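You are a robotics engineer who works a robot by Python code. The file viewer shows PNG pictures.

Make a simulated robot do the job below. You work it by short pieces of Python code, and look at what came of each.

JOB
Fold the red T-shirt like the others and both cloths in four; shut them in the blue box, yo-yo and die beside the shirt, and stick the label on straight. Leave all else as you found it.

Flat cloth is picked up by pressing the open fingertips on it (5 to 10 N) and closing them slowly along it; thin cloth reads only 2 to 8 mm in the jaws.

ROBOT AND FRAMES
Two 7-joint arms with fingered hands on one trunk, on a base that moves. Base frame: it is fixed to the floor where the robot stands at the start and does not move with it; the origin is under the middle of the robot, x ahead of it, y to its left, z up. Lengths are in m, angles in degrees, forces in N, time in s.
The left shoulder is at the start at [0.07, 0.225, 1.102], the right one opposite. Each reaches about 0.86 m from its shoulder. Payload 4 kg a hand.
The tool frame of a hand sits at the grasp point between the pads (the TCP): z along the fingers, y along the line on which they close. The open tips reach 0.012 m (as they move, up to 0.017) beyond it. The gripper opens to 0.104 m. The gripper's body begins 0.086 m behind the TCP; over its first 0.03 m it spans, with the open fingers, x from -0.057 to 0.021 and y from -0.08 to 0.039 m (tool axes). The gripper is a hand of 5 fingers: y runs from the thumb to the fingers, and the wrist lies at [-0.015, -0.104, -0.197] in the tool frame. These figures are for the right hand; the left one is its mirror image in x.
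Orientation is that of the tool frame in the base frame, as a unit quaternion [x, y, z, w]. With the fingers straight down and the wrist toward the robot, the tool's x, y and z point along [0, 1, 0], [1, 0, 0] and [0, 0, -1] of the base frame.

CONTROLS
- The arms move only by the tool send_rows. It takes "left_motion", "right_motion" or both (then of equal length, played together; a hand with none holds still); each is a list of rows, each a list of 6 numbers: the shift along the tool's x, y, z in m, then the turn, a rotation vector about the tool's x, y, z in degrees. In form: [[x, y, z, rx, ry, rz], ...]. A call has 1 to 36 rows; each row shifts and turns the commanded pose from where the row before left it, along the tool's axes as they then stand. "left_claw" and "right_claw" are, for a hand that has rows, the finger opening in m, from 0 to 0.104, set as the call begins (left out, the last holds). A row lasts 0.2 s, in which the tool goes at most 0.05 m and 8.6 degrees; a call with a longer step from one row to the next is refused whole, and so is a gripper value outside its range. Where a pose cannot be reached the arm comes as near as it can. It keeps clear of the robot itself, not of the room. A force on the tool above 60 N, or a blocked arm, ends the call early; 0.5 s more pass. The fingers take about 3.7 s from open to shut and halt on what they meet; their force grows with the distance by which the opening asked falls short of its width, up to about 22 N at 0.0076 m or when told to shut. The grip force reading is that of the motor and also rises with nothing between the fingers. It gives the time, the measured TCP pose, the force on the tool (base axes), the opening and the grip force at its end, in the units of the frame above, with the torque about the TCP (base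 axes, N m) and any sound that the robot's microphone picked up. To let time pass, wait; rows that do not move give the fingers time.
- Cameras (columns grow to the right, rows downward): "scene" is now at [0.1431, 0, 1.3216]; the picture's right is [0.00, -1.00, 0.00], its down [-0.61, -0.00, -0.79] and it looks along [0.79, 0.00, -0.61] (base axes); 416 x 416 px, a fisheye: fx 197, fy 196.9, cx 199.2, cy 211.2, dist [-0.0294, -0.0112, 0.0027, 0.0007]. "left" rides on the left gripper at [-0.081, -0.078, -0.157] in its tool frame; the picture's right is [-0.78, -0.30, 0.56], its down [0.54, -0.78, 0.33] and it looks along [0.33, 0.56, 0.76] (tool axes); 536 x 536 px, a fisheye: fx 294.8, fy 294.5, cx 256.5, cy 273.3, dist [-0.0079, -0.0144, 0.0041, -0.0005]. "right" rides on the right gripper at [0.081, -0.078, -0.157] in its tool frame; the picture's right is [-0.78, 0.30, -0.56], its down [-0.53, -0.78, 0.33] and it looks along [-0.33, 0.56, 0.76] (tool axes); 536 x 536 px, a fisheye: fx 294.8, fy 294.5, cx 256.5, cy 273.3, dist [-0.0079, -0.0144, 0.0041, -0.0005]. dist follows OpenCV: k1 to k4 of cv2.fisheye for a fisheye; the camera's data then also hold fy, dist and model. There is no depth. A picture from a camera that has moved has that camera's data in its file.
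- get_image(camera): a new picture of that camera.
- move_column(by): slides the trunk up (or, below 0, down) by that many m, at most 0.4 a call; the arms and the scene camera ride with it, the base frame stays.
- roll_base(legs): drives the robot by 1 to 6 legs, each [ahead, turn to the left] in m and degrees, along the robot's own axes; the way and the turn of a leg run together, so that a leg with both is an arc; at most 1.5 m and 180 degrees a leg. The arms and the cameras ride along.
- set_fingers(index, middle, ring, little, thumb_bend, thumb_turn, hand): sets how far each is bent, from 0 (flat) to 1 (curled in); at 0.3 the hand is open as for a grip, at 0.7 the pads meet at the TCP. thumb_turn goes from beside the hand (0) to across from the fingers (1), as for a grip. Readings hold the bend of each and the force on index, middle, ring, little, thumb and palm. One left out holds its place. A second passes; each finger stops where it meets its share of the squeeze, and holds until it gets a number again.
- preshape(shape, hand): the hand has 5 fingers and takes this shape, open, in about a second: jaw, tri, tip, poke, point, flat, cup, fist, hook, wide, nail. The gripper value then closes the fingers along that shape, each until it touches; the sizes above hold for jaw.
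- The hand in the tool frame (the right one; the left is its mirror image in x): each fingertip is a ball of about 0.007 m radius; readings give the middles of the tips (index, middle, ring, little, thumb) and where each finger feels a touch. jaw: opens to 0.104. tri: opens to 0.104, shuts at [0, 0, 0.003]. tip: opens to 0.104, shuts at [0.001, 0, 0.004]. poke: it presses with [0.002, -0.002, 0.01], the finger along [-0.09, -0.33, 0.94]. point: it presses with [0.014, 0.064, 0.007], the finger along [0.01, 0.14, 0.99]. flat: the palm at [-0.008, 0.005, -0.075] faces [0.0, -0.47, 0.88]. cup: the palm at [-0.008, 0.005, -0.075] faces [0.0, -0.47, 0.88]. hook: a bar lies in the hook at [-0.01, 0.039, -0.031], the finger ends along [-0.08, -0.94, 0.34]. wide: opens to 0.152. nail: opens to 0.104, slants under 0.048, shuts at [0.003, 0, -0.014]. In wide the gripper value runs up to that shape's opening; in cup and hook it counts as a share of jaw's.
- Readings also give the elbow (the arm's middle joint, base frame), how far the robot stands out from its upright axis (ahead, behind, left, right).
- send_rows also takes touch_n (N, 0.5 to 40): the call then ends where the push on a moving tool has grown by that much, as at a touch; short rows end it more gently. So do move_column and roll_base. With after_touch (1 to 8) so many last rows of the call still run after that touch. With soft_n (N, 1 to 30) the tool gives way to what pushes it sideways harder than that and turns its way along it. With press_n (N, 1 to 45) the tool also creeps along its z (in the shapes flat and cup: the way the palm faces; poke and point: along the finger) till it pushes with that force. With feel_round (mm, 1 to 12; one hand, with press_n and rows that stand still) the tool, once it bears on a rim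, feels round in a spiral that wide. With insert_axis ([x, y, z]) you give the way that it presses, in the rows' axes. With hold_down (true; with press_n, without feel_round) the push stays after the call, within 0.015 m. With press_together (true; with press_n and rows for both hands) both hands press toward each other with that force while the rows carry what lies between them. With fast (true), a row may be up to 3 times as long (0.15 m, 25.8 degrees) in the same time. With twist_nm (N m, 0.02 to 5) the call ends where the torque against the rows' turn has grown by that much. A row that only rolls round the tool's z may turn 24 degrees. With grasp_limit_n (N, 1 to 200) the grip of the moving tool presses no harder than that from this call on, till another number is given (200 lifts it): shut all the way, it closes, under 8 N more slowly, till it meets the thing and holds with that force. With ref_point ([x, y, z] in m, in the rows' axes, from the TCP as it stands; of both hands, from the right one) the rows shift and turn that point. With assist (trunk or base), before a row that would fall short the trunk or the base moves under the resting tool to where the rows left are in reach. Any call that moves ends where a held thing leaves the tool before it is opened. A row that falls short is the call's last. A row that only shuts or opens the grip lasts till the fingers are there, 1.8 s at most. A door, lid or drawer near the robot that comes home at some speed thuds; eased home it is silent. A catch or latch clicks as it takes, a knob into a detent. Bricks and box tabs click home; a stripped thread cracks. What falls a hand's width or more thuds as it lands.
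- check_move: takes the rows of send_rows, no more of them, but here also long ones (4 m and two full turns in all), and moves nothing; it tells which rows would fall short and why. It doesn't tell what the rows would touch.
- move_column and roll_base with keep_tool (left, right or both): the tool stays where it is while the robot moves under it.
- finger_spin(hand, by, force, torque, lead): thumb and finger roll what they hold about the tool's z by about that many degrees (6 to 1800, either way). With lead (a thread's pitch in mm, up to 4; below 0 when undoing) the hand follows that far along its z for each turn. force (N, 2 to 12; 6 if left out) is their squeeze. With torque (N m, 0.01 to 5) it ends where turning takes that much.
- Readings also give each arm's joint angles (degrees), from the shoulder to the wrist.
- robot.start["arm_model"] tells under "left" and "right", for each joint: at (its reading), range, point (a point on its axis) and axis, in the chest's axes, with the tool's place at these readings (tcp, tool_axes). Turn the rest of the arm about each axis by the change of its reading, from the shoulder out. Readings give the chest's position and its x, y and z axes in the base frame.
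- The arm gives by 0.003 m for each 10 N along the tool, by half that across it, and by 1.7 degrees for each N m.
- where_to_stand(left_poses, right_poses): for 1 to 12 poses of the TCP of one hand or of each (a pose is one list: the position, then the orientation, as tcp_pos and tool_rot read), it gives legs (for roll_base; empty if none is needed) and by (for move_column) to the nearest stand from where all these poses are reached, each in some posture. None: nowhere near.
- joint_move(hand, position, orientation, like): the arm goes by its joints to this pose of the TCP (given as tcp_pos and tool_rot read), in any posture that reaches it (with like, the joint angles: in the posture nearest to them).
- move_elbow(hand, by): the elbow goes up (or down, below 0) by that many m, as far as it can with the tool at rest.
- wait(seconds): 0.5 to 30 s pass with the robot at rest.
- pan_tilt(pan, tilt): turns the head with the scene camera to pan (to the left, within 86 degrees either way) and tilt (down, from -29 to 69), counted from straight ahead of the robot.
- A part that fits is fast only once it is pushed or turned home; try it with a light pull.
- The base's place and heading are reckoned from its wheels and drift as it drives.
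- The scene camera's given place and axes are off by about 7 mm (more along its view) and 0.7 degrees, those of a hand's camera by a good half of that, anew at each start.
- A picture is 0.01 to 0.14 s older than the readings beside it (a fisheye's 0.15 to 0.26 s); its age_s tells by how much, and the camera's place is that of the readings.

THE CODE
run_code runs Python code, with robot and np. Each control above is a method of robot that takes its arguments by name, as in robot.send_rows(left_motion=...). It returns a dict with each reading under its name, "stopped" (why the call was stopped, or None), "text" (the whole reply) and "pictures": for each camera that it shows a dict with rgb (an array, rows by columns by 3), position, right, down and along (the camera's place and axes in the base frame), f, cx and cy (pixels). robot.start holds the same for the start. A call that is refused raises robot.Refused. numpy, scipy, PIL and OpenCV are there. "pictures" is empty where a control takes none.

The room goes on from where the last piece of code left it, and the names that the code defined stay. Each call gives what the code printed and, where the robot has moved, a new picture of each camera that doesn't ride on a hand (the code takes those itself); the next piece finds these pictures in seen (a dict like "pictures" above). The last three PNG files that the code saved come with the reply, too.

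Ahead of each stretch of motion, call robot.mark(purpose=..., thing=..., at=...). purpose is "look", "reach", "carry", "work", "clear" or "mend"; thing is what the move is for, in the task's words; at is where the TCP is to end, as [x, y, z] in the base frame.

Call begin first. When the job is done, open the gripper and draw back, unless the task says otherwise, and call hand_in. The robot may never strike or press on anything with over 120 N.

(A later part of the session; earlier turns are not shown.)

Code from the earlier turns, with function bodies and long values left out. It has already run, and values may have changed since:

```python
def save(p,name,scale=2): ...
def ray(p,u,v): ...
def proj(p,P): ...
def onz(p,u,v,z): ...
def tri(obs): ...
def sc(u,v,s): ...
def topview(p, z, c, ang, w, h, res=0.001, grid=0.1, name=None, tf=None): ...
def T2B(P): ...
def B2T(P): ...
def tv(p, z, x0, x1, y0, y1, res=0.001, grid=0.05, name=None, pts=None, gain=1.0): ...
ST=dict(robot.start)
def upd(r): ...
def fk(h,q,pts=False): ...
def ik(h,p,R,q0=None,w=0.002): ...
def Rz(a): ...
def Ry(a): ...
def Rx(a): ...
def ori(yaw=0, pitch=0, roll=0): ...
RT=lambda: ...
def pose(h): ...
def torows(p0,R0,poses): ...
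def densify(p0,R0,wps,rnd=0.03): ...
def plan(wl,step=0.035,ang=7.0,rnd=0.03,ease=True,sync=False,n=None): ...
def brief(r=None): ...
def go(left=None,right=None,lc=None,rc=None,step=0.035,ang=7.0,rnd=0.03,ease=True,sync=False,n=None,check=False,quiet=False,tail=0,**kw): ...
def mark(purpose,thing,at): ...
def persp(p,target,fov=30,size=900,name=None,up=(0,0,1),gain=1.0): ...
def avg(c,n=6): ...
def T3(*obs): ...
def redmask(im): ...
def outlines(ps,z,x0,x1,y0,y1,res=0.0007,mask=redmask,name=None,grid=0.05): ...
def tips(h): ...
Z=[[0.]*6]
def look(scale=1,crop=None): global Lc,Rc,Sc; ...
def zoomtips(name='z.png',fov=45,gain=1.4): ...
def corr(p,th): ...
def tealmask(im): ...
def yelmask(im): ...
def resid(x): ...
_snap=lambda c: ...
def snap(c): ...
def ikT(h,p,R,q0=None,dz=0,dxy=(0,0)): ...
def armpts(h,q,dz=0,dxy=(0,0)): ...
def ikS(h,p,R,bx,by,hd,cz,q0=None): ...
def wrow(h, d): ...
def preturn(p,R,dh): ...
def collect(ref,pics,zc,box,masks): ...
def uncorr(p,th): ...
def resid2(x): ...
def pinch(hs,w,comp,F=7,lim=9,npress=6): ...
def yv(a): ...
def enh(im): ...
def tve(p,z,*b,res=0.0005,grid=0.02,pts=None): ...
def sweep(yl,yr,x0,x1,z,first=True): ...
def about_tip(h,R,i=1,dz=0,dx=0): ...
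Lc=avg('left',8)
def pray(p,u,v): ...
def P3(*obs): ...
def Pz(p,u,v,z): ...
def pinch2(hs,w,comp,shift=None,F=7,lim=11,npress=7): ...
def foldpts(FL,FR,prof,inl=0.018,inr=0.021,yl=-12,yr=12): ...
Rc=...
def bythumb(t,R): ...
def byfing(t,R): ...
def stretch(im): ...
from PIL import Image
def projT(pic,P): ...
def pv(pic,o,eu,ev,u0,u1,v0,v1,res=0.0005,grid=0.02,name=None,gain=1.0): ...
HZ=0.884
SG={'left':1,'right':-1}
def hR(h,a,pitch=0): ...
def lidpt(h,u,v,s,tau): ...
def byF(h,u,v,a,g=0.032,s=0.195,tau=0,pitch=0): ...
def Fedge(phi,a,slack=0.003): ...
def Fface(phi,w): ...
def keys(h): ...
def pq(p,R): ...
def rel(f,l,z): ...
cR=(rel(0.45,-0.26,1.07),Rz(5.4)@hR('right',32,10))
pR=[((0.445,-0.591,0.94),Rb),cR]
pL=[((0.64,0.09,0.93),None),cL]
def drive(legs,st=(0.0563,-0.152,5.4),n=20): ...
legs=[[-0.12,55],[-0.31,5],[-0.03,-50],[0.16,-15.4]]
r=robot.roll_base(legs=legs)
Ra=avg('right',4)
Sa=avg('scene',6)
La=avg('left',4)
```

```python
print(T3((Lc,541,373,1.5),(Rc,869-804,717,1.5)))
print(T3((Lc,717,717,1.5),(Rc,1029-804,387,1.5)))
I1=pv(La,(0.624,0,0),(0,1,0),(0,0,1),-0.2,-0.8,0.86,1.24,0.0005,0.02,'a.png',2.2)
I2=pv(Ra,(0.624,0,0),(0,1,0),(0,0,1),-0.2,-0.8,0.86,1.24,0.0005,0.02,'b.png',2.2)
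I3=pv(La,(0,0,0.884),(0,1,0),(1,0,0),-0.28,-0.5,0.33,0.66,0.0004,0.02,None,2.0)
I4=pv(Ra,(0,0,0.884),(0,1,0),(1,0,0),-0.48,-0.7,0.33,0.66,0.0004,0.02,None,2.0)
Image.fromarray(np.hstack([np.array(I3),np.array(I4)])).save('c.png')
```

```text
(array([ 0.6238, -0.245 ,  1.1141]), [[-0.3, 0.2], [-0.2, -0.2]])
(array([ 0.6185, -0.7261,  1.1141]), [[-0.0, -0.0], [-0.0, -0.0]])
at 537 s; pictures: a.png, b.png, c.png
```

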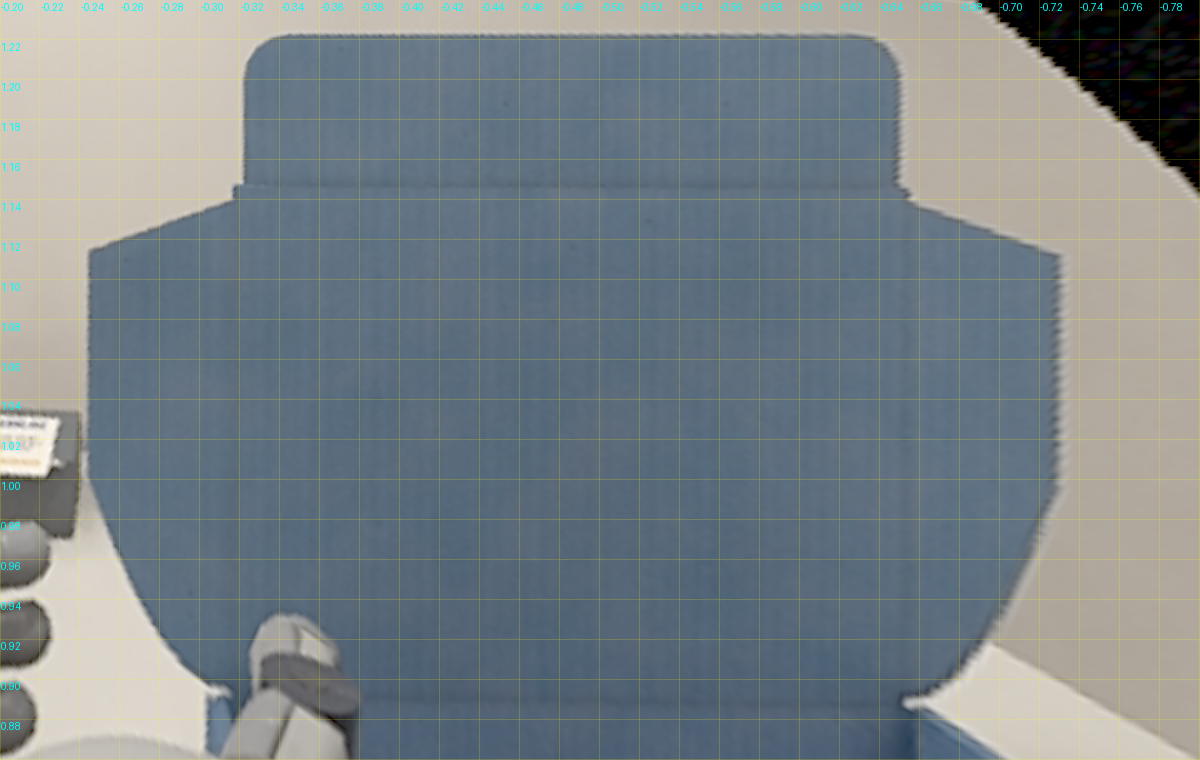

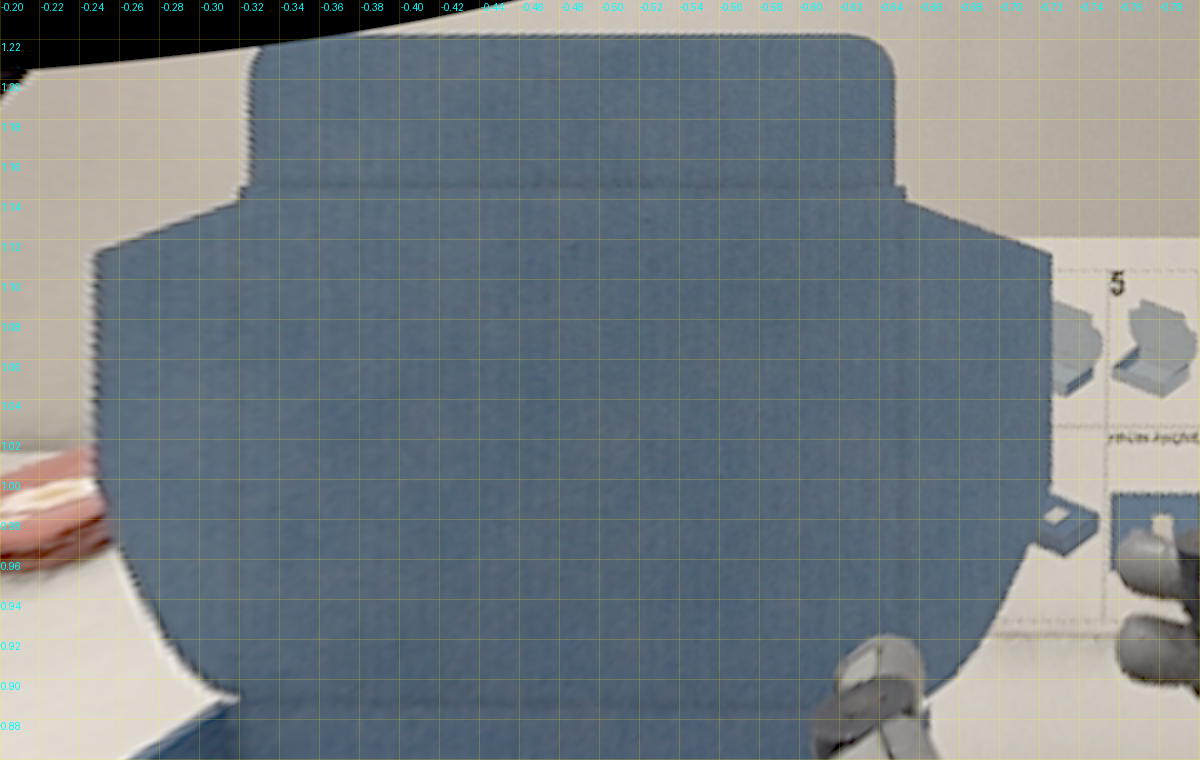

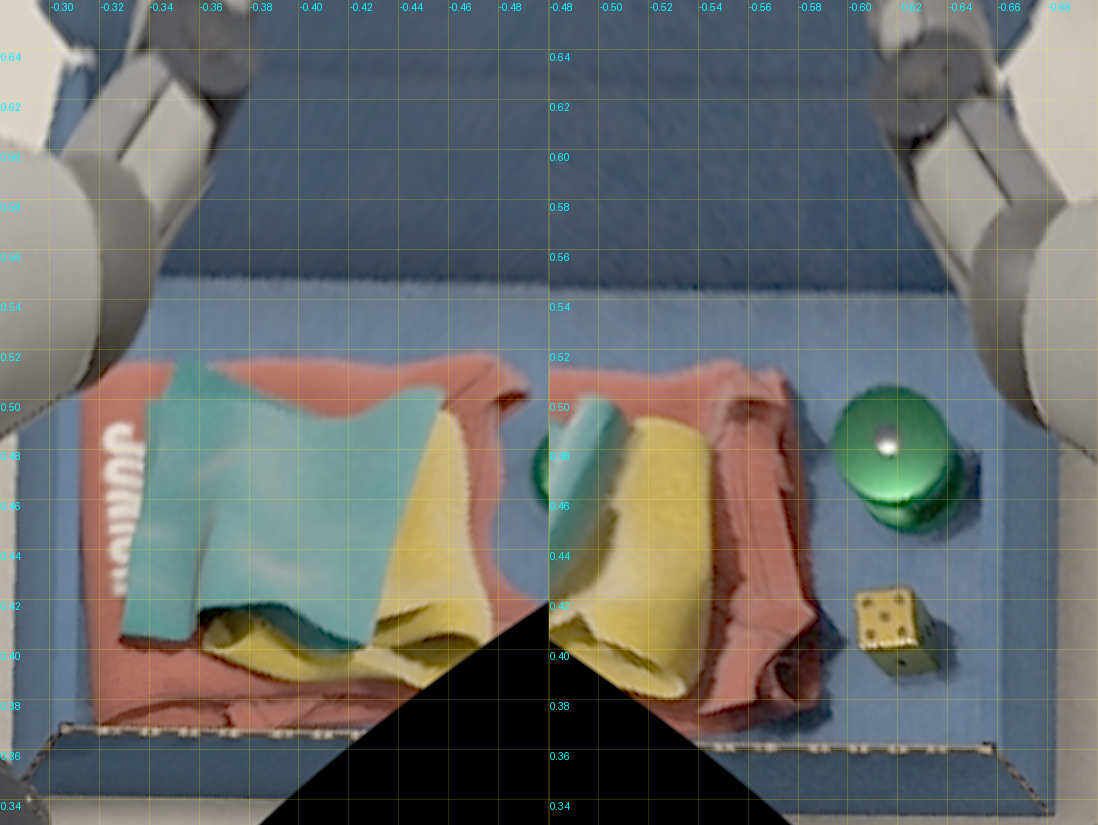

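```python
LXh={'left':0.6235,'right':0.620}; CY={'left':-0.319,'right':-0.652}; FW=0.074
def lidpt(h,u,v,s,tau):
    t=np.radians(tau)
    return np.array([LXh[h] - s*np.sin(t)+v*np.cos(t), CY[h]+SG[h]*u, HZ+s*np.cos(t)+v*np.sin(t)])
def Fedge(phi,a,slack=0.003):
    ph=np.radians(phi); ar=np.radians(a)
    E=np.array([FW*np.cos(ph)+0.0015*np.sin(ph)+slack,-FW*np.sin(ph)+0.0015*np.cos(ph)])
    d=-0.008*np.array([np.cos(ar),np.sin(ar)])+0.029*np.array([-np.sin(ar),np.cos(ar)])
    return E+d
def pathA(h): return [byF(h,0.105,-0.05,31),byF(h,0.100,0.022,31),byF(h,0.058,0.022,31)]
def pathB(h): return [byF(h,*Fedge(11,19),19),byF(h,*Fedge(22,8),8),byF(h,*Fedge(35,8),8),byF(h,*Fface(52,0.041),10)]
def pathC(h): return [byF(h,*Fface(67,0.042),12),byF(h,*Fface(82,0.044),15),byF(h,*Fface(97,0.046),18)]
def pathD(h): return [byF(h,*Fface(95,0.046),18,tau=t,pitch=-t*0.2) for t in (15,30,45)]
r=go(left=pathA('left')+pathB('left')+pathC('left')+pathD('left'),right=pathA('right')+pathB('right')+pathC('right')+pathD('right'),check=True,step=0.045,ang=8,ease=False); print(r['text'][:1200])
```

```text
14 rows: left hand would fall short: row 13, 14 (row 13: joint 7 at its end (1 is at the shoulder); short by 0.031 m and 2.0 degrees; another posture of the arm reaches the last pose; with assist the robot looks for a place from which the rows are in reach)
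left fingertips at the last pose, as now bent (base frame): [[0.544, 0.088, 0.995], [0.546, 0.09, 0.978], [0.543, 0.091, 0.961], [0.533, 0.089, 0.945], [0.572, 0.03, 0.985]]
right fingertips at the last pose, as now bent (base frame): [[0.777, -0.16, 0.998], [0.779, -0.158, 0.98], [0.721, -0.19, 0.953], [0.717, -0.193, 0.942], [0.724, -0.131, 0.986]]
left hand would fall short: row 13, 14 (row 13: joint 7 at its end (1 is at the shoulder); short by 0.031 m and 2.0 degrees; another posture of the arm reaches the last pose; with assist the robot looks for a place from which the rows are in reach)
left fingertips at the last pose, as now bent (base frame): [[0.544, 0.088, 0.995], [0.546, 0.09, 0.978], [0.543, 0.091, 0.961], [0.533, 0.089, 0.945], [0.572, 0.03, 0.985]]
right fingertips at the last pose, as now bent (base frame): [[0.777, -0.16, 0.998], [0.779, -0.158, 0.98], [0.721, -0.19, 0.953], [0.717, -0.193, 0.942], [0.724, -0.131, 0.986]]
at 537 s; pictures: scene
```

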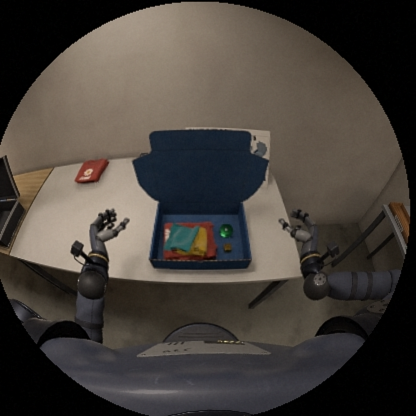

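```python
PT=6
def pathA(h): return [byF(h,0.105,-0.05,31,pitch=PT),byF(h,0.100,0.022,31,pitch=PT),byF(h,0.058,0.022,31,pitch=PT)]
def pathB(h): return [byF(h,*Fedge(11,19),19,pitch=PT),byF(h,*Fedge(22,8),8,pitch=PT),byF(h,*Fedge(35,8),8,pitch=PT),byF(h,*Fface(52,0.041),10,pitch=PT)]
def pathC(h): return [byF(h,*Fface(67,0.042),12,pitch=PT),byF(h,*Fface(82,0.043),15,pitch=PT),byF(h,*Fface(97,0.044),18,pitch=PT)]
for pe,ae in ((6,18),(0,18),(0,28),(-5,30)):
    def pathD(h): return [byF(h,*Fface(95,0.044),18+(ae-18)*t/45,tau=t,pitch=PT+(pe-PT)*t/45) for t in (15,30,45)]
    import io,contextlib
    with contextlib.redirect_stdout(io.StringIO()):
        r=go(left=pathA('left')+pathB('left')+pathC('left')+pathD('left'),right=pathA('right')+pathB('right')+pathC('right')+pathD('right'),check=True,step=0.03,ang=8,ease=False)
    print(pe,ae,r['text'][:200].split('\n')[0])
```

```text
6 18 every row is in reach
0 18 left hand would fall short: row 20 (row 20: joint 7 at its end (1 is at the shoulder); short by 0.015 m and 1.0 degrees; another posture of the arm reaches the last pose; with assist the robot looks f
0 28 left hand would fall short: row 20 (row 20: joint 7 at its end (1 is at the shoulder); short by 0.012 m and 1.0 degrees; another posture of the arm reaches the last pose; with assist the robot looks f
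-5 30 left hand would fall short: row 19, 20 (row 19: joint 7 at its end (1 is at the shoulder); short by 0.011 m and 1.0 degrees; another posture of the arm reaches the last pose; with assist the robot loo
at 537 s; pictures: scene
```

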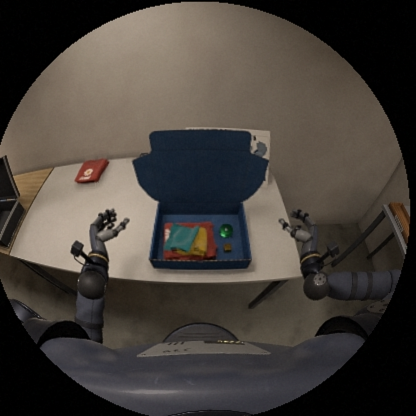

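```python
mark('reach','blue box side flaps',tuple(pathA('right')[1][0]))
r=robot.preshape(shape='jaw',hand='right'); upd(r)
def pathA0(h): return [byF(h,0.105,-0.05,31,pitch=PT),byF(h,0.100,0.019,31,pitch=PT)]
r=go(left=pathA0('left'),right=pathA0('right'),lc=0.05,rc=0.05,step=0.025)
print(tips('left'));print(tips('right'))
look()
```

```text
> left joints allow a turn about the tool's z of: [310.0, -150.0]
 > right joints allow a turn about the tool's z of: [10.0, -260.0]
l [ 0.6224 -0.2444  1.0809] z [ 0.85 -0.52 -0.09] y [ 0.51  0.86 -0.05] F [-3.1 -0.8  0.3] w 0.0478 gf 0.1 ff [0.1, 0.0, 0.1, 0.1, 0.0, 0.1] q [ 11  13  -7 102 -17 -31 120]
r [ 0.6188 -0.7262  1.0814] z [ 0.85  0.52 -0.09] y [ 0.51 -0.86 -0.06] F [-2.5 -3.9  2.9] w 0.0502 gf 0.1 ff [0.0, 0.0, 0.0, 0.0, 0.0, 0.0] q [ 43  51 -68 102 150  54   7]
t 540.2 chest [-0.047  -0.4821  1.3085] hd 0.0
[[ 0.6424 -0.2188  1.0847]
 [ 0.6418 -0.2195  1.0674]
 [ 0.6359 -0.216   1.0511]
 [ 0.6251 -0.2087  1.0389]
 [ 0.6081 -0.2741  1.0821]]
[[ 0.6392 -0.7523  1.0854]
 [ 0.6366 -0.7521  1.0675]
 [ 0.6329 -0.7546  1.0531]
 [ 0.6231 -0.7627  1.0376]
 [ 0.6044 -0.6969  1.083 ]]
at 540 s; pictures: scene, h.png
```

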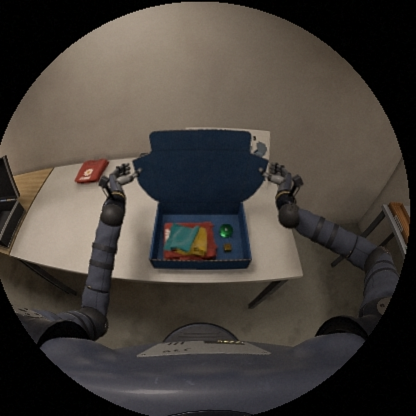

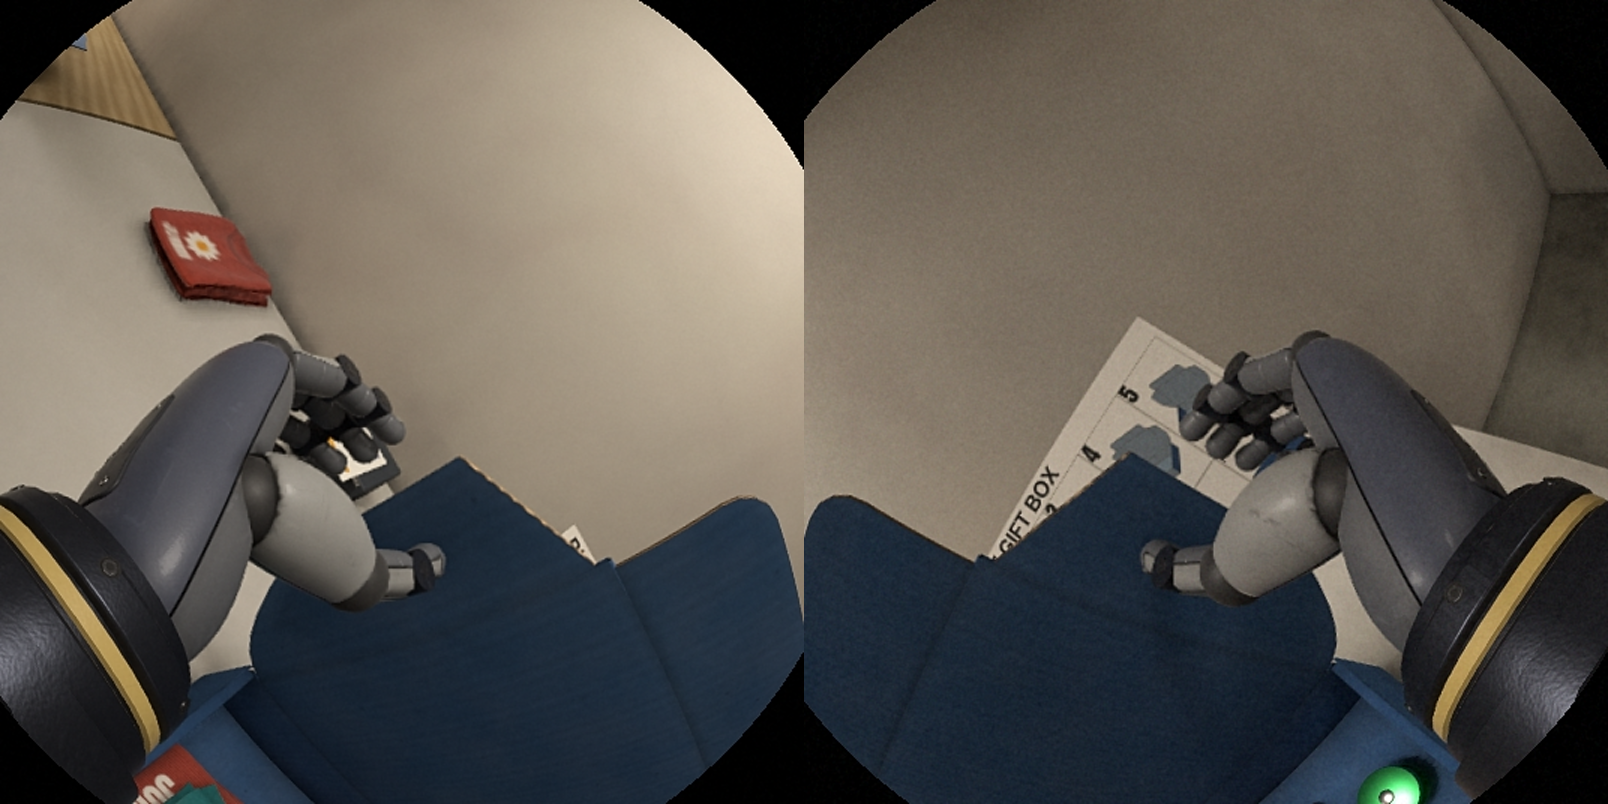

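```python
print(T3((La,541,373,1.5),(Lc,460,457,1.5),(Ra,869-804,717,1.5)))
print(T3((Ra,1029-804,387,1.5),(Rc,1131-804,452,1.5),(La,717,717,1.5)))
def pathB0(h): return [byF(h,0.064,0.0245,31,pitch=PT),byF(h,*(Fedge(11,19,0.006)+[0,0.002]),19,pitch=PT),byF(h,*(Fedge(22,8,0.005)+[0,0.002]),8,pitch=PT),byF(h,*Fedge(33,8,0.004),8,pitch=PT)]
mark('work','blue box side flaps',tuple(pathB0('right')[-1][0]))
r=go(left=pathB0('left'),right=pathB0('right'),step=0.008,ang=3,rnd=0.005,tail=2)
print(tips('left'));print(tips('right'))
look()
```

```text
(array([ 0.6243, -0.2448,  1.1144]), [[-0.1, -0.1], [-1.1, 1.0], [-0.4, -0.3]])
(array([ 0.6194, -0.7272,  1.1141]), [[0.4, -0.9], [-0.5, 2.0], [0.0, -0.1]])
 > left_mean force: [-5.99, 1.48, -0.03]
 > left_touch: [-, -, [0.0285, 0.0315, -0.0063], [0.0418, 0.029, -0.0087], -]
 > right_mean force: [4.38, -7.19, 3.41]
 > right_touch: [-, -, -, [-0.0433, 0.0258, -0.0161], -]
 > left joints allow a turn about the tool's z of: [360.0, -40.0]
 > right joints allow a turn about the tool's z of: [60.0, -200.0]
l [ 0.6031 -0.293   1.0807] z [ 0.98 -0.14 -0.11] y [ 0.14  0.99 -0.01] F [-3.3  4.8 -0.3] w 0.0493 gf 0.0 ff [0.2, 0.0, 0.7, 4.0, 0.1, 0.0] q [ 15   3 -23  99 -61 -60 148]
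r [ 0.6001 -0.6778  1.0799] z [ 0.99  0.14 -0.11] y [ 0.14 -0.99 -0.  ] F [-1.4 -7.1  3.6] w 0.0502 gf 0.1 ff [0.0, 0.0, 0.0, 3.3, 0.0, 0.1] q [ 43  32 -69 100 146  90  -3]
t 544.5 chest [-0.0475 -0.4817  1.3082] hd 0.0
[[ 0.6116 -0.2619  1.0859]
 [ 0.611  -0.2619  1.0686]
 [ 0.6048 -0.2617  1.054 ]
 [ 0.5914 -0.2593  1.0401]
 [ 0.6016 -0.326   1.0804]]
[[ 0.6086 -0.7095  1.0856]
 [ 0.6063 -0.7093  1.0678]
 [ 0.6017 -0.711   1.0535]
 [ 0.5873 -0.7089  1.0386]
 [ 0.5983 -0.6451  1.0797]]
at 545 s; pictures: scene, h.png
```

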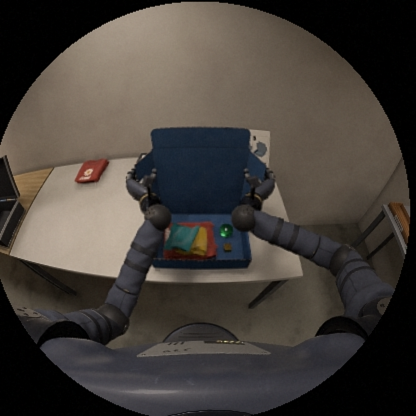

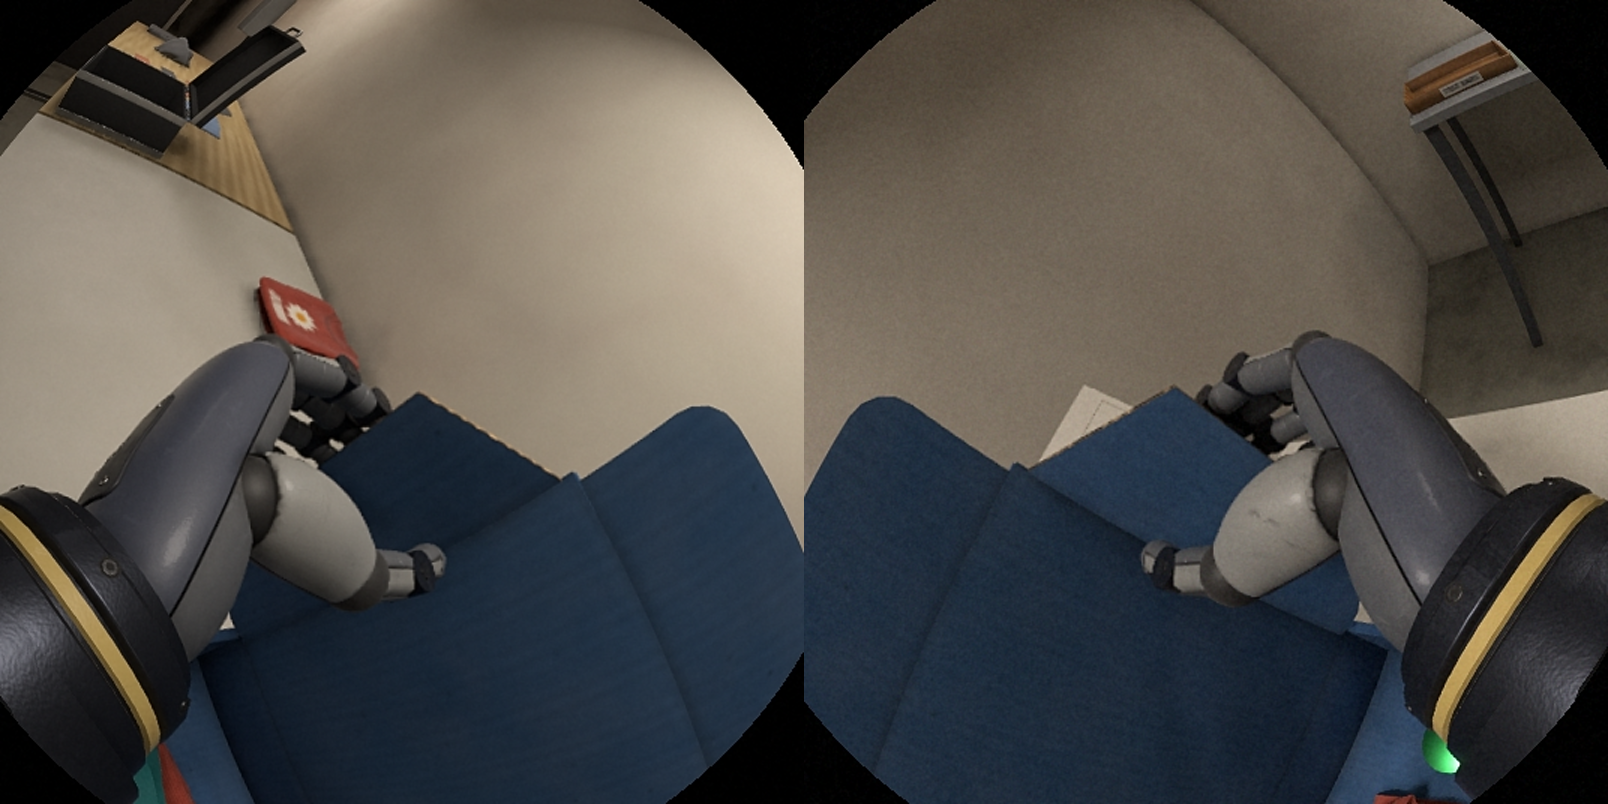

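```python
def fitlid(h,pic,corner,tip,sc_=1.5):
    from scipy.optimize import least_squares
    def res(x):
        tau,phi=x; ph=np.radians(phi)
        P=[lidpt(h,0.001,0,0.2625,tau),lidpt(h,FW*np.cos(ph),-FW*np.sin(ph),0.230,tau)]
        uv=(projT(pic,P)+0.5)*sc_-0.5
        return (uv-np.array([corner,tip])).ravel()
    s=least_squares(res,[5,50]); return s.x,s.fun
print(fitlid('left',Lc,(573,473),(418,392)))
print(fitlid('right',Rc,(1018-804,463),(1175-804,386)))
```

```text
(array([-4.794 , 44.0241]), array([ 1.1445, -2.6178,  0.0745,  0.0106]))
(array([-3.2581, 44.7268]), array([-4.5512,  2.6212,  1.4746, -0.397 ]))
at 545 s; pictures: none, as the robot has not moved
```

```python
def pathC0(h): return [byF(h,*Fface(52,0.043),10,pitch=PT),byF(h,*Fface(67,0.043),12,pitch=PT),byF(h,*Fface(82,0.044),15,pitch=PT),byF(h,*Fface(98,0.045),18,pitch=PT)]
mark('work','blue box side flaps',tuple(pathC0('right')[-1][0]))
r=go(left=pathC0('left'),right=pathC0('right'),step=0.009,ang=3,rnd=0.005,tail=2)
print(tips('left'));print(tips('right'))
look()
```

```text
> left_mean force: [-3.95, -0.03, 0.21]
 > left_touch: [[-0.0064, 0.0262, 0.0064], [0.0109, 0.027, 0.0064], [0.0284, 0.0258, 0.0036], -, -]
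 > right_mean force: [4.91, -5.35, 1.82]
 > right_touch: [[0.0068, 0.0278, 0.007], [-0.0099, 0.0281, 0.0068], -, -, -]
 > left joints allow a turn about the tool's z of: [360.0, -40.0]
 > right joints allow a turn about the tool's z of: [50.0, -360.0]
l [ 0.5647 -0.3472  1.0796] z [ 0.95 -0.3  -0.09] y [ 0.3   0.95 -0.03] F [-3.   2.6  0.4] w 0.0505 gf 0.1 ff [1.3, 1.3, 0.5, 0.0, 0.0, 0.1] q [  9   5 -28 108 -57 -56 146]
r [ 0.5608 -0.6255  1.0798] z [ 0.95  0.31 -0.1 ] y [ 0.31 -0.95 -0.04] F [-0.1 -7.6  1.8] w 0.0505 gf 0.1 ff [1.7, 1.7, 0.0, 0.1, 0.0, 0.0] q [ 41  33 -72 109 144  88  -3]
t 548.0 chest [-0.0465 -0.4821  1.3089] hd 0.0
[[ 0.5782 -0.3179  1.084 ]
 [ 0.5778 -0.3183  1.0667]
 [ 0.5729 -0.3175  1.0509]
 [ 0.5596 -0.3116  1.0379]
 [ 0.5575 -0.3795  1.0802]]
[[ 0.5756 -0.6555  1.0838]
 [ 0.5738 -0.6559  1.0678]
 [ 0.568  -0.657   1.0522]
 [ 0.5552 -0.6614  1.0377]
 [ 0.5533 -0.5937  1.0808]]
at 548 s; pictures: scene, h.png
```

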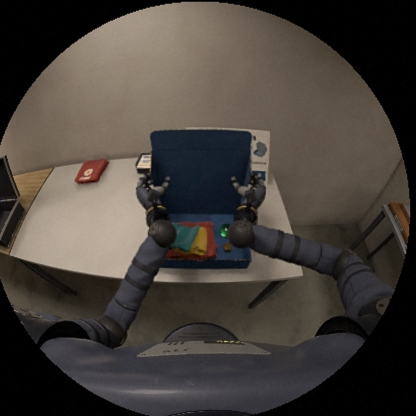

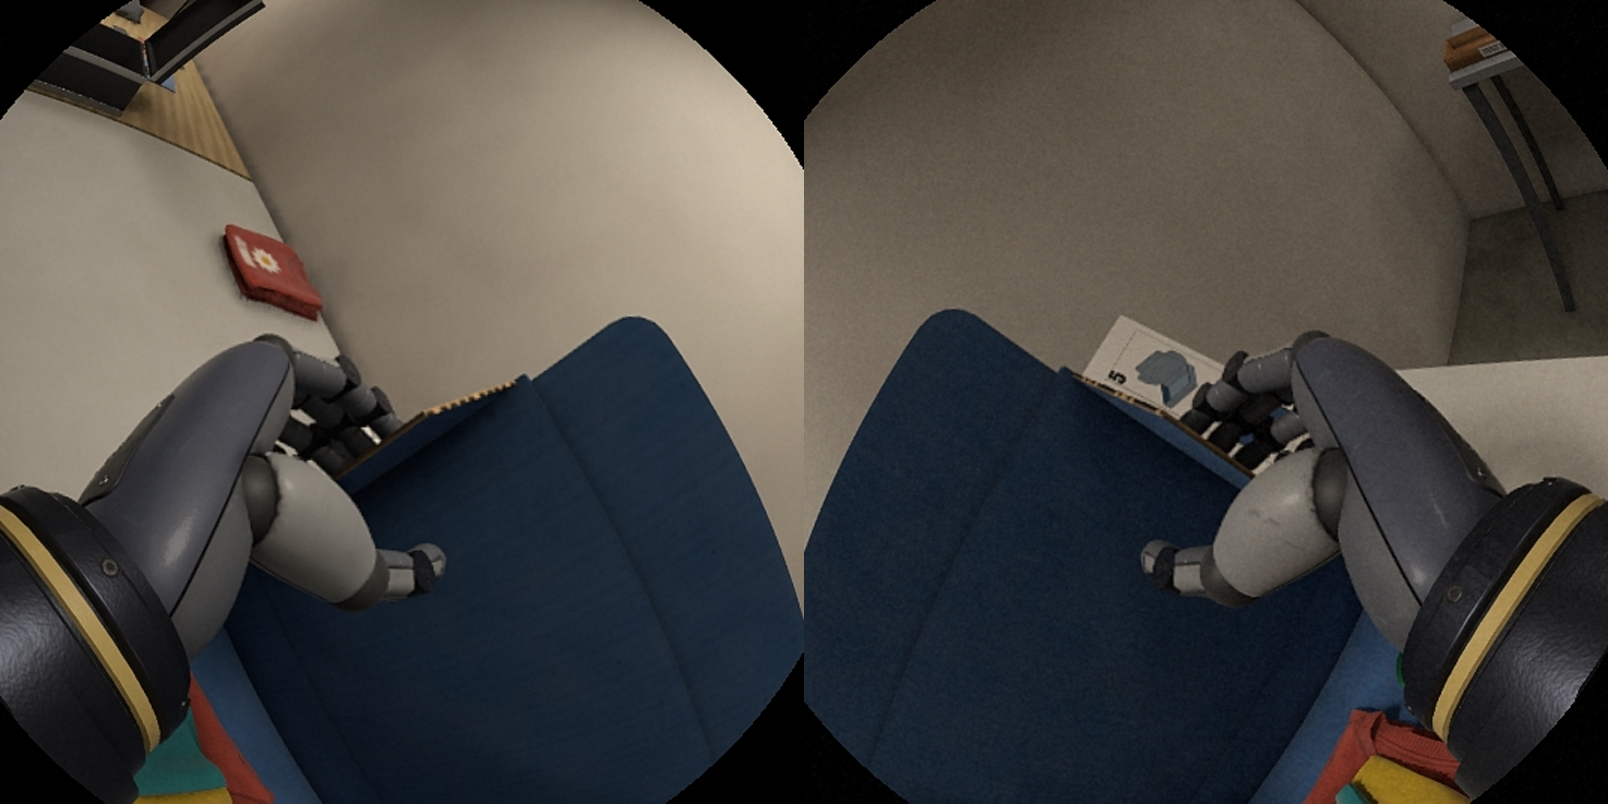

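```python
print(fitlid('left',Lc,(523,375),(424,414)))
print(fitlid('right',Rc,(1064-804,367),(1163-804,409)))
```

```text
(array([-1.0824, 96.4226]), array([-1.4049, -5.8529,  1.1219, -0.7062]))
(array([-0.4384, 94.3593]), array([-4.9611,  2.8704,  1.6249,  0.9506]))
at 548 s; pictures: none, as the robot has not moved
```

```python
for pe in (6,9,12):
    def pathD(h): return [byF(h,*Fface(98,0.045),18,s=0.197,tau=t,pitch=PT+(pe-PT)*t/55) for t in (7,14,21,28,35,42,49,55)]
    with contextlib.redirect_stdout(io.StringIO()):
        r=go(left=pathD('left'),right=pathD('right'),check=True,step=0.014,ang=8,rnd=0.005)
    print(pe,r['text'][:200].split('\n')[0], pathD('left')[-1][0])
```

```text
6 every row is in reach [ 0.4223 -0.346   0.961 ]
9 every row is in reach [ 0.4224 -0.346   0.9617]
12 every row is in reach [ 0.4225 -0.346   0.9624]
at 548 s; pictures: scene
```

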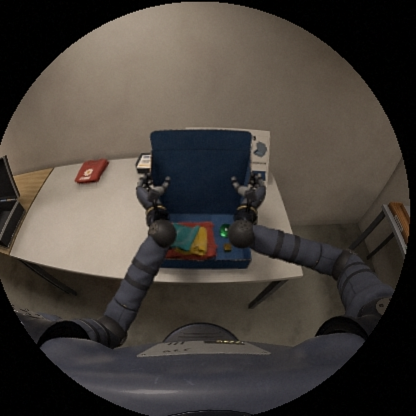

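```python
def pathD(h,ts,phi=98):
    out=[]
    for t in ts:
        p,R=byF(h,*Fface(phi,0.045),18,s=0.197,tau=t,pitch=PT)
        out.append((p+np.array([0,0.002*np.sin(np.radians(t)),0]),R))
    return out
mark('work','blue box lid',tuple(pathD('right',[55])[0][0]))
r=go(left=pathD('left',(7,14,21,28,35),99),right=pathD('right',(7,14,21,28,35),100),step=0.013,ang=8,rnd=0.005)
look()
```

```text
> left joints allow a turn about the tool's z of: [260.0, -90.0]
 > right joints allow a turn about the tool's z of: [50.0, -200.0]
l [ 0.4593 -0.3462  1.0214] z [ 0.94 -0.32 -0.1 ] y [ 0.31  0.95 -0.04] F [-2.7 -0.9  1.9] w 0.0499 gf 0.1 ff [0.0, 0.0, 0.0, 0.0, 0.0, 0.0] q [-10   9 -32 116 -72 -55 159]
r [ 0.4552 -0.6203  1.0209] z [ 0.95  0.31 -0.1 ] y [ 0.31 -0.95 -0.04] F [-1.8 -4.2  2.9] w 0.0499 gf 0.0 ff [0.0, 0.0, 0.0, 0.1, 0.0, 0.0] q [ 28  35 -80 116 130  96   2]
t 550.8 chest [-0.0471 -0.4819  1.3088] hd 0.0
at 551 s; pictures: scene, h.png
```

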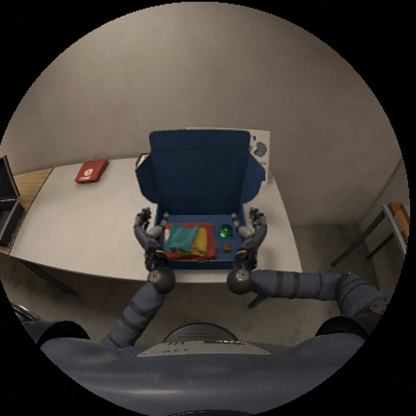

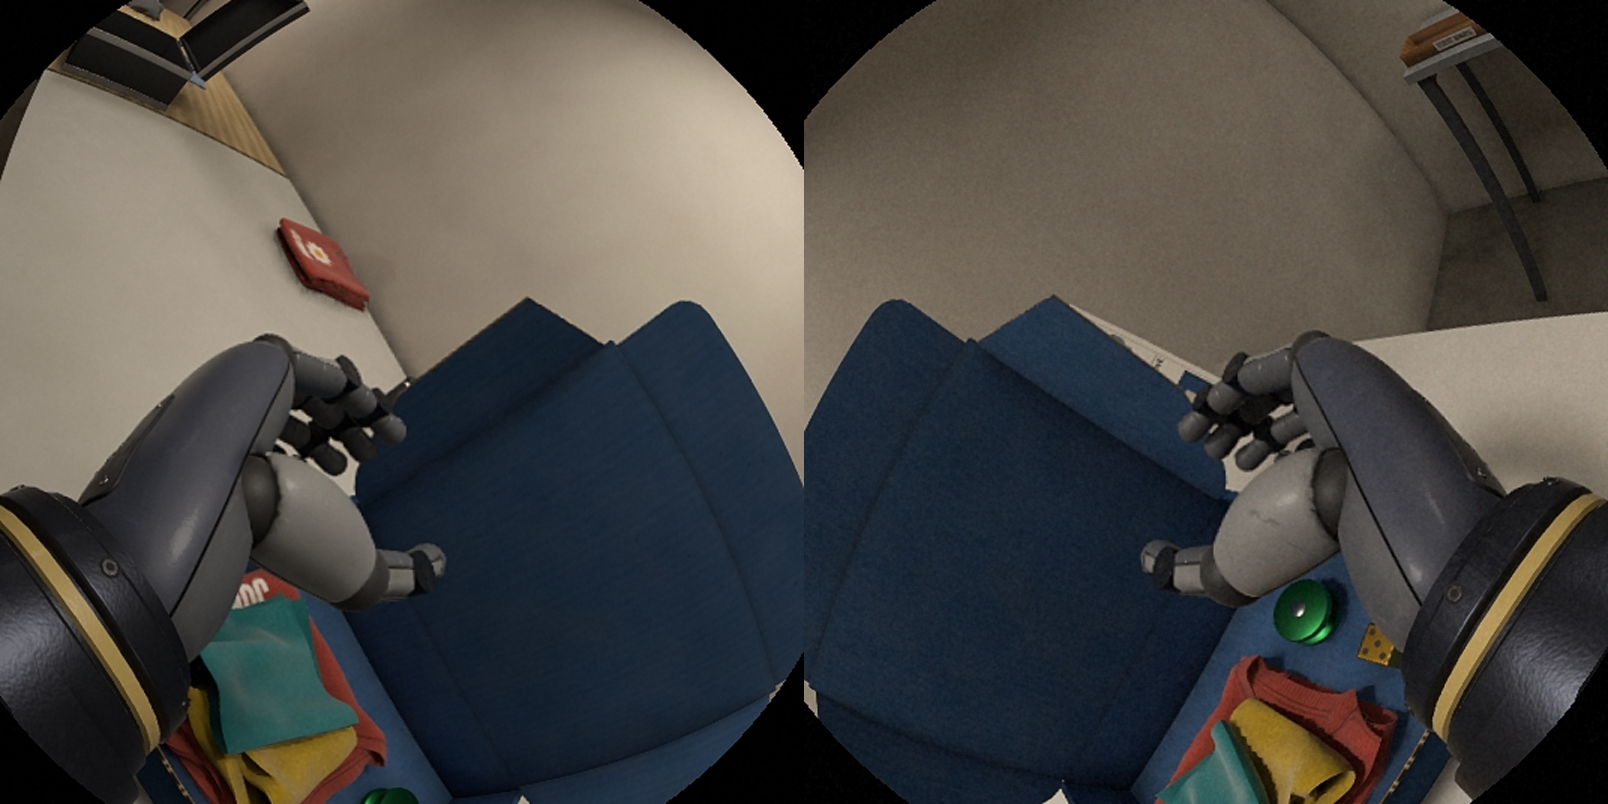

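```python
print(T3((Lc,611,340,1.5),(Rc,805-804,680,1.5)))
print(fitlid('left',Lc,(611,340),(527,297)))
print(fitlid('right',Rc,(971-804,338),(1054-804,295)))
Sa=avg('scene',6); La=avg('left',4); Ra=avg('right',4)
I3=pv(Sa,(0,0,0.884),(0,1,0),(1,0,0),-0.24,-0.74,0.30,0.70,0.0005,0.02,'a.png',2.0)
I1=pv(La,(0.622,0,0),(0,1,0),(0,0,1),-0.2,-0.8,0.78,1.24,0.0006,0.02,'b.png',2.2)
print(r['text'][:600])
```

```text
(array([ 0.6414, -0.3146,  1.1471]), [[1.6, -1.1], [1.5, 0.8]])
(array([ 1.1662, 52.9021]), array([ 3.3991, -2.8081,  0.818 , -0.5525]))
(array([ 1.5941, 56.4021]), array([-4.4213, -5.2759, -1.4052, -0.8801]))
time_s: 550.8
left_tcp_pos: [0.5709, 0.07, 1.0214]
left_tool_rot: [-0.177, 0.719, 0.136, 0.658]
left_contact_force: [-1.3, -2.5, 1.9]
left_moment: [-0.27, 0.2, 0.15]
left_grip_width: 0.0499
left_grip_force: 0.1
left_shape: jaw
left_bend: [0.51, 0.51, 0.51, 0.51, 0.5, 1.0]
left_finger forces: [0.0, 0.0, 0.0, 0.0, 0.0, 0.0]
left_fingertips: [[-0.0059, 0.0319, 0.0035], [0.0114, 0.032, 0.0048], [0.0282, 0.032, 0.0002], [0.0418, 0.0338, -0.0118], [0.0003, -0.0329, 0.003]]
left_joint angles: [-10.3, 9.1, -31.7, 115.6, -71.8, -54.6, 159.2]
left_elbow: [0.136, -0.1669, 0.984]
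right_tcp_pos: [0.7583, -
at 551 s; pictures: a.png, b.png
```

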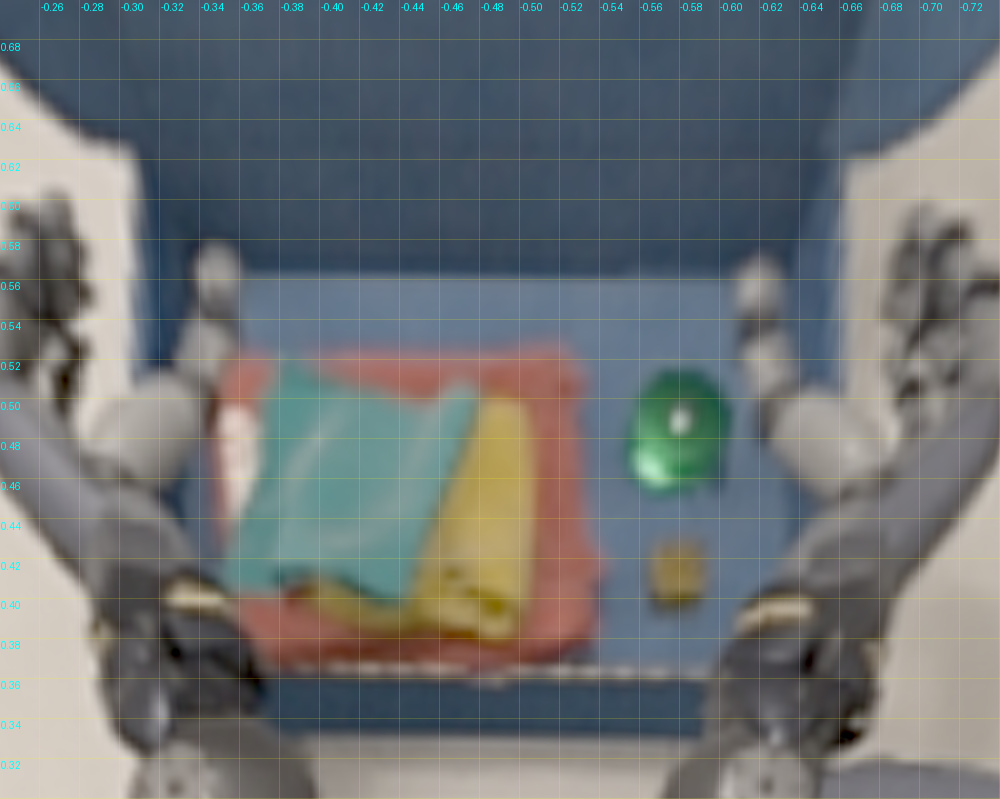

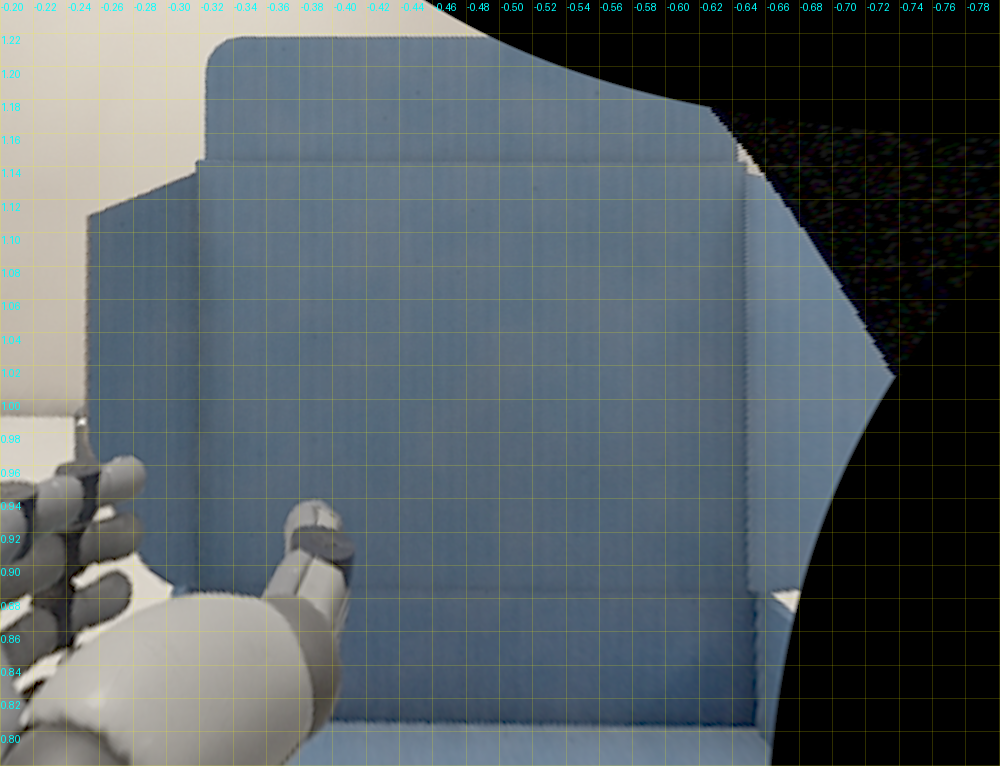

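```python
I1=pv(La,(0.622,0,0),(0,1,0),(0,0,1),-0.28,-0.70,1.09,1.24,0.0003,0.01,None,2.2)
I2=pv(Ra,(0.622,0,0),(0,1,0),(0,0,1),-0.28,-0.70,1.09,1.24,0.0003,0.01,None,2.2)
I3=pv(Sa,(0.622,0,0),(0,1,0),(0,0,1),-0.28,-0.70,1.09,1.24,0.0003,0.01,None,2.2)
Image.fromarray(np.vstack([np.array(I1),np.array(I2),np.array(I3)])).save('a.png')
print(B2T(np.array(La['position'])),B2T(np.array(Ra['position'])),B2T(np.array(Sa['position'])))
```

```text
[ 0.2924 -0.3688  1.1199] [ 0.2883 -0.5954  1.1239] [ 0.0855 -0.4788  1.5   ]
at 551 s; pictures: a.png
```

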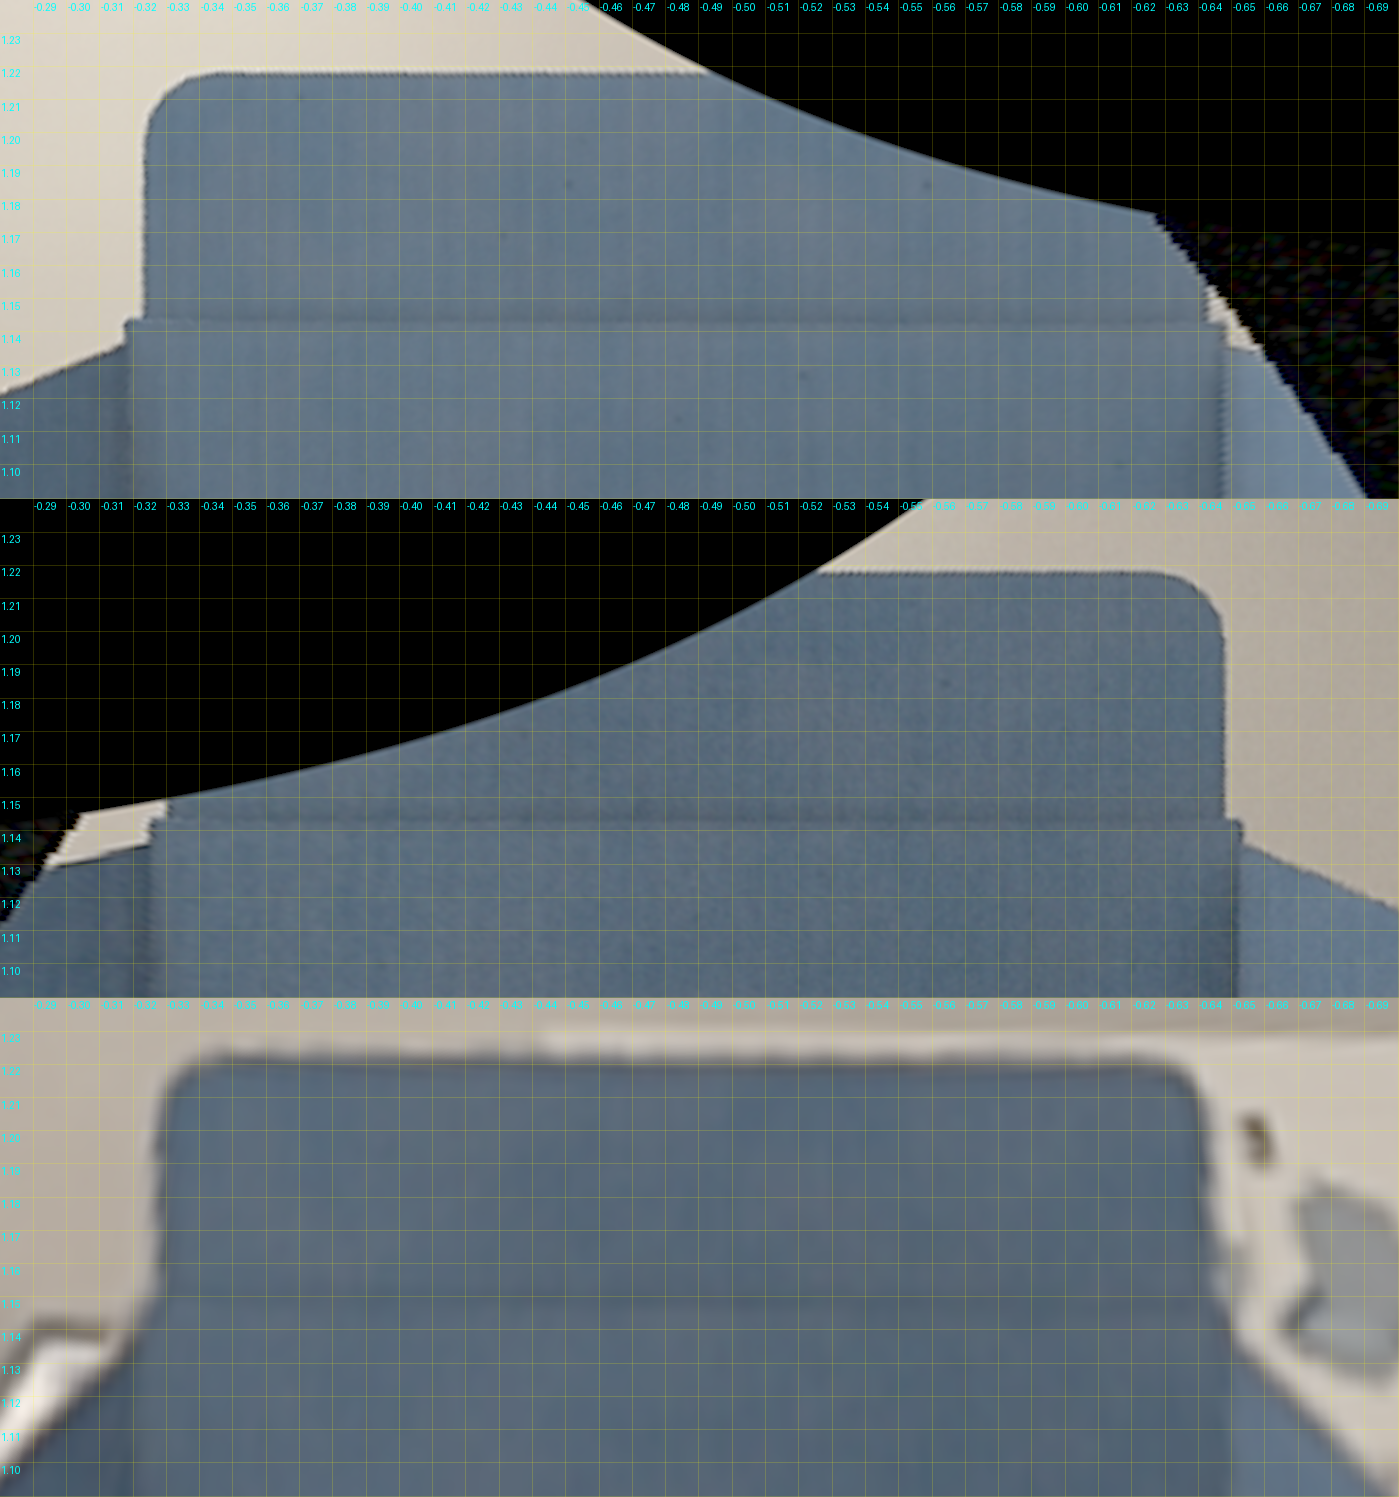

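```python
def fF(u,v,a,g=0.032,Y=-0.50):
    R=ori(0,90-a); F=np.array([0.6235+v,Y,1.1445+u])
    return (F-R@np.array([0,g,0.004]),R)
print(ori(0,59))
fA=[fF(0.075,-0.13,31),fF(0.105,-0.05,31),fF(0.101,0.017,31)]
fB=[fF(0.066,0.0245,31),fF(*(Fedge(11,19,0.007)+[0,0.002]),19),fF(*(Fedge(22,8,0.006)+[0,0.002]),8),fF(*Fedge(33,8,0.005),8)]
fC=[fF(*Fface(52,0.044),8),fF(*Fface(67,0.044),10),fF(*Fface(82,0.045),13),fF(*Fface(103,0.046),16)]
with contextlib.redirect_stdout(io.StringIO()):
    r=go(right=fA+fB+fC,check=True,step=0.03,ang=8,rnd=0.005)
print(r['text'][:300])
```

```text
[[ 0.      0.515   0.8572]
 [ 1.      0.      0.    ]
 [ 0.      0.8572 -0.515 ]]
every row is in reach
right fingertips at the last pose, as now bent (base frame): [[0.758, 0.046, 1.143], [0.77, 0.033, 1.143], [0.778, 0.019, 1.145], [0.781, 0.001, 1.149], [0.749, 0.028, 1.08]]
at 551 s; pictures: scene
```

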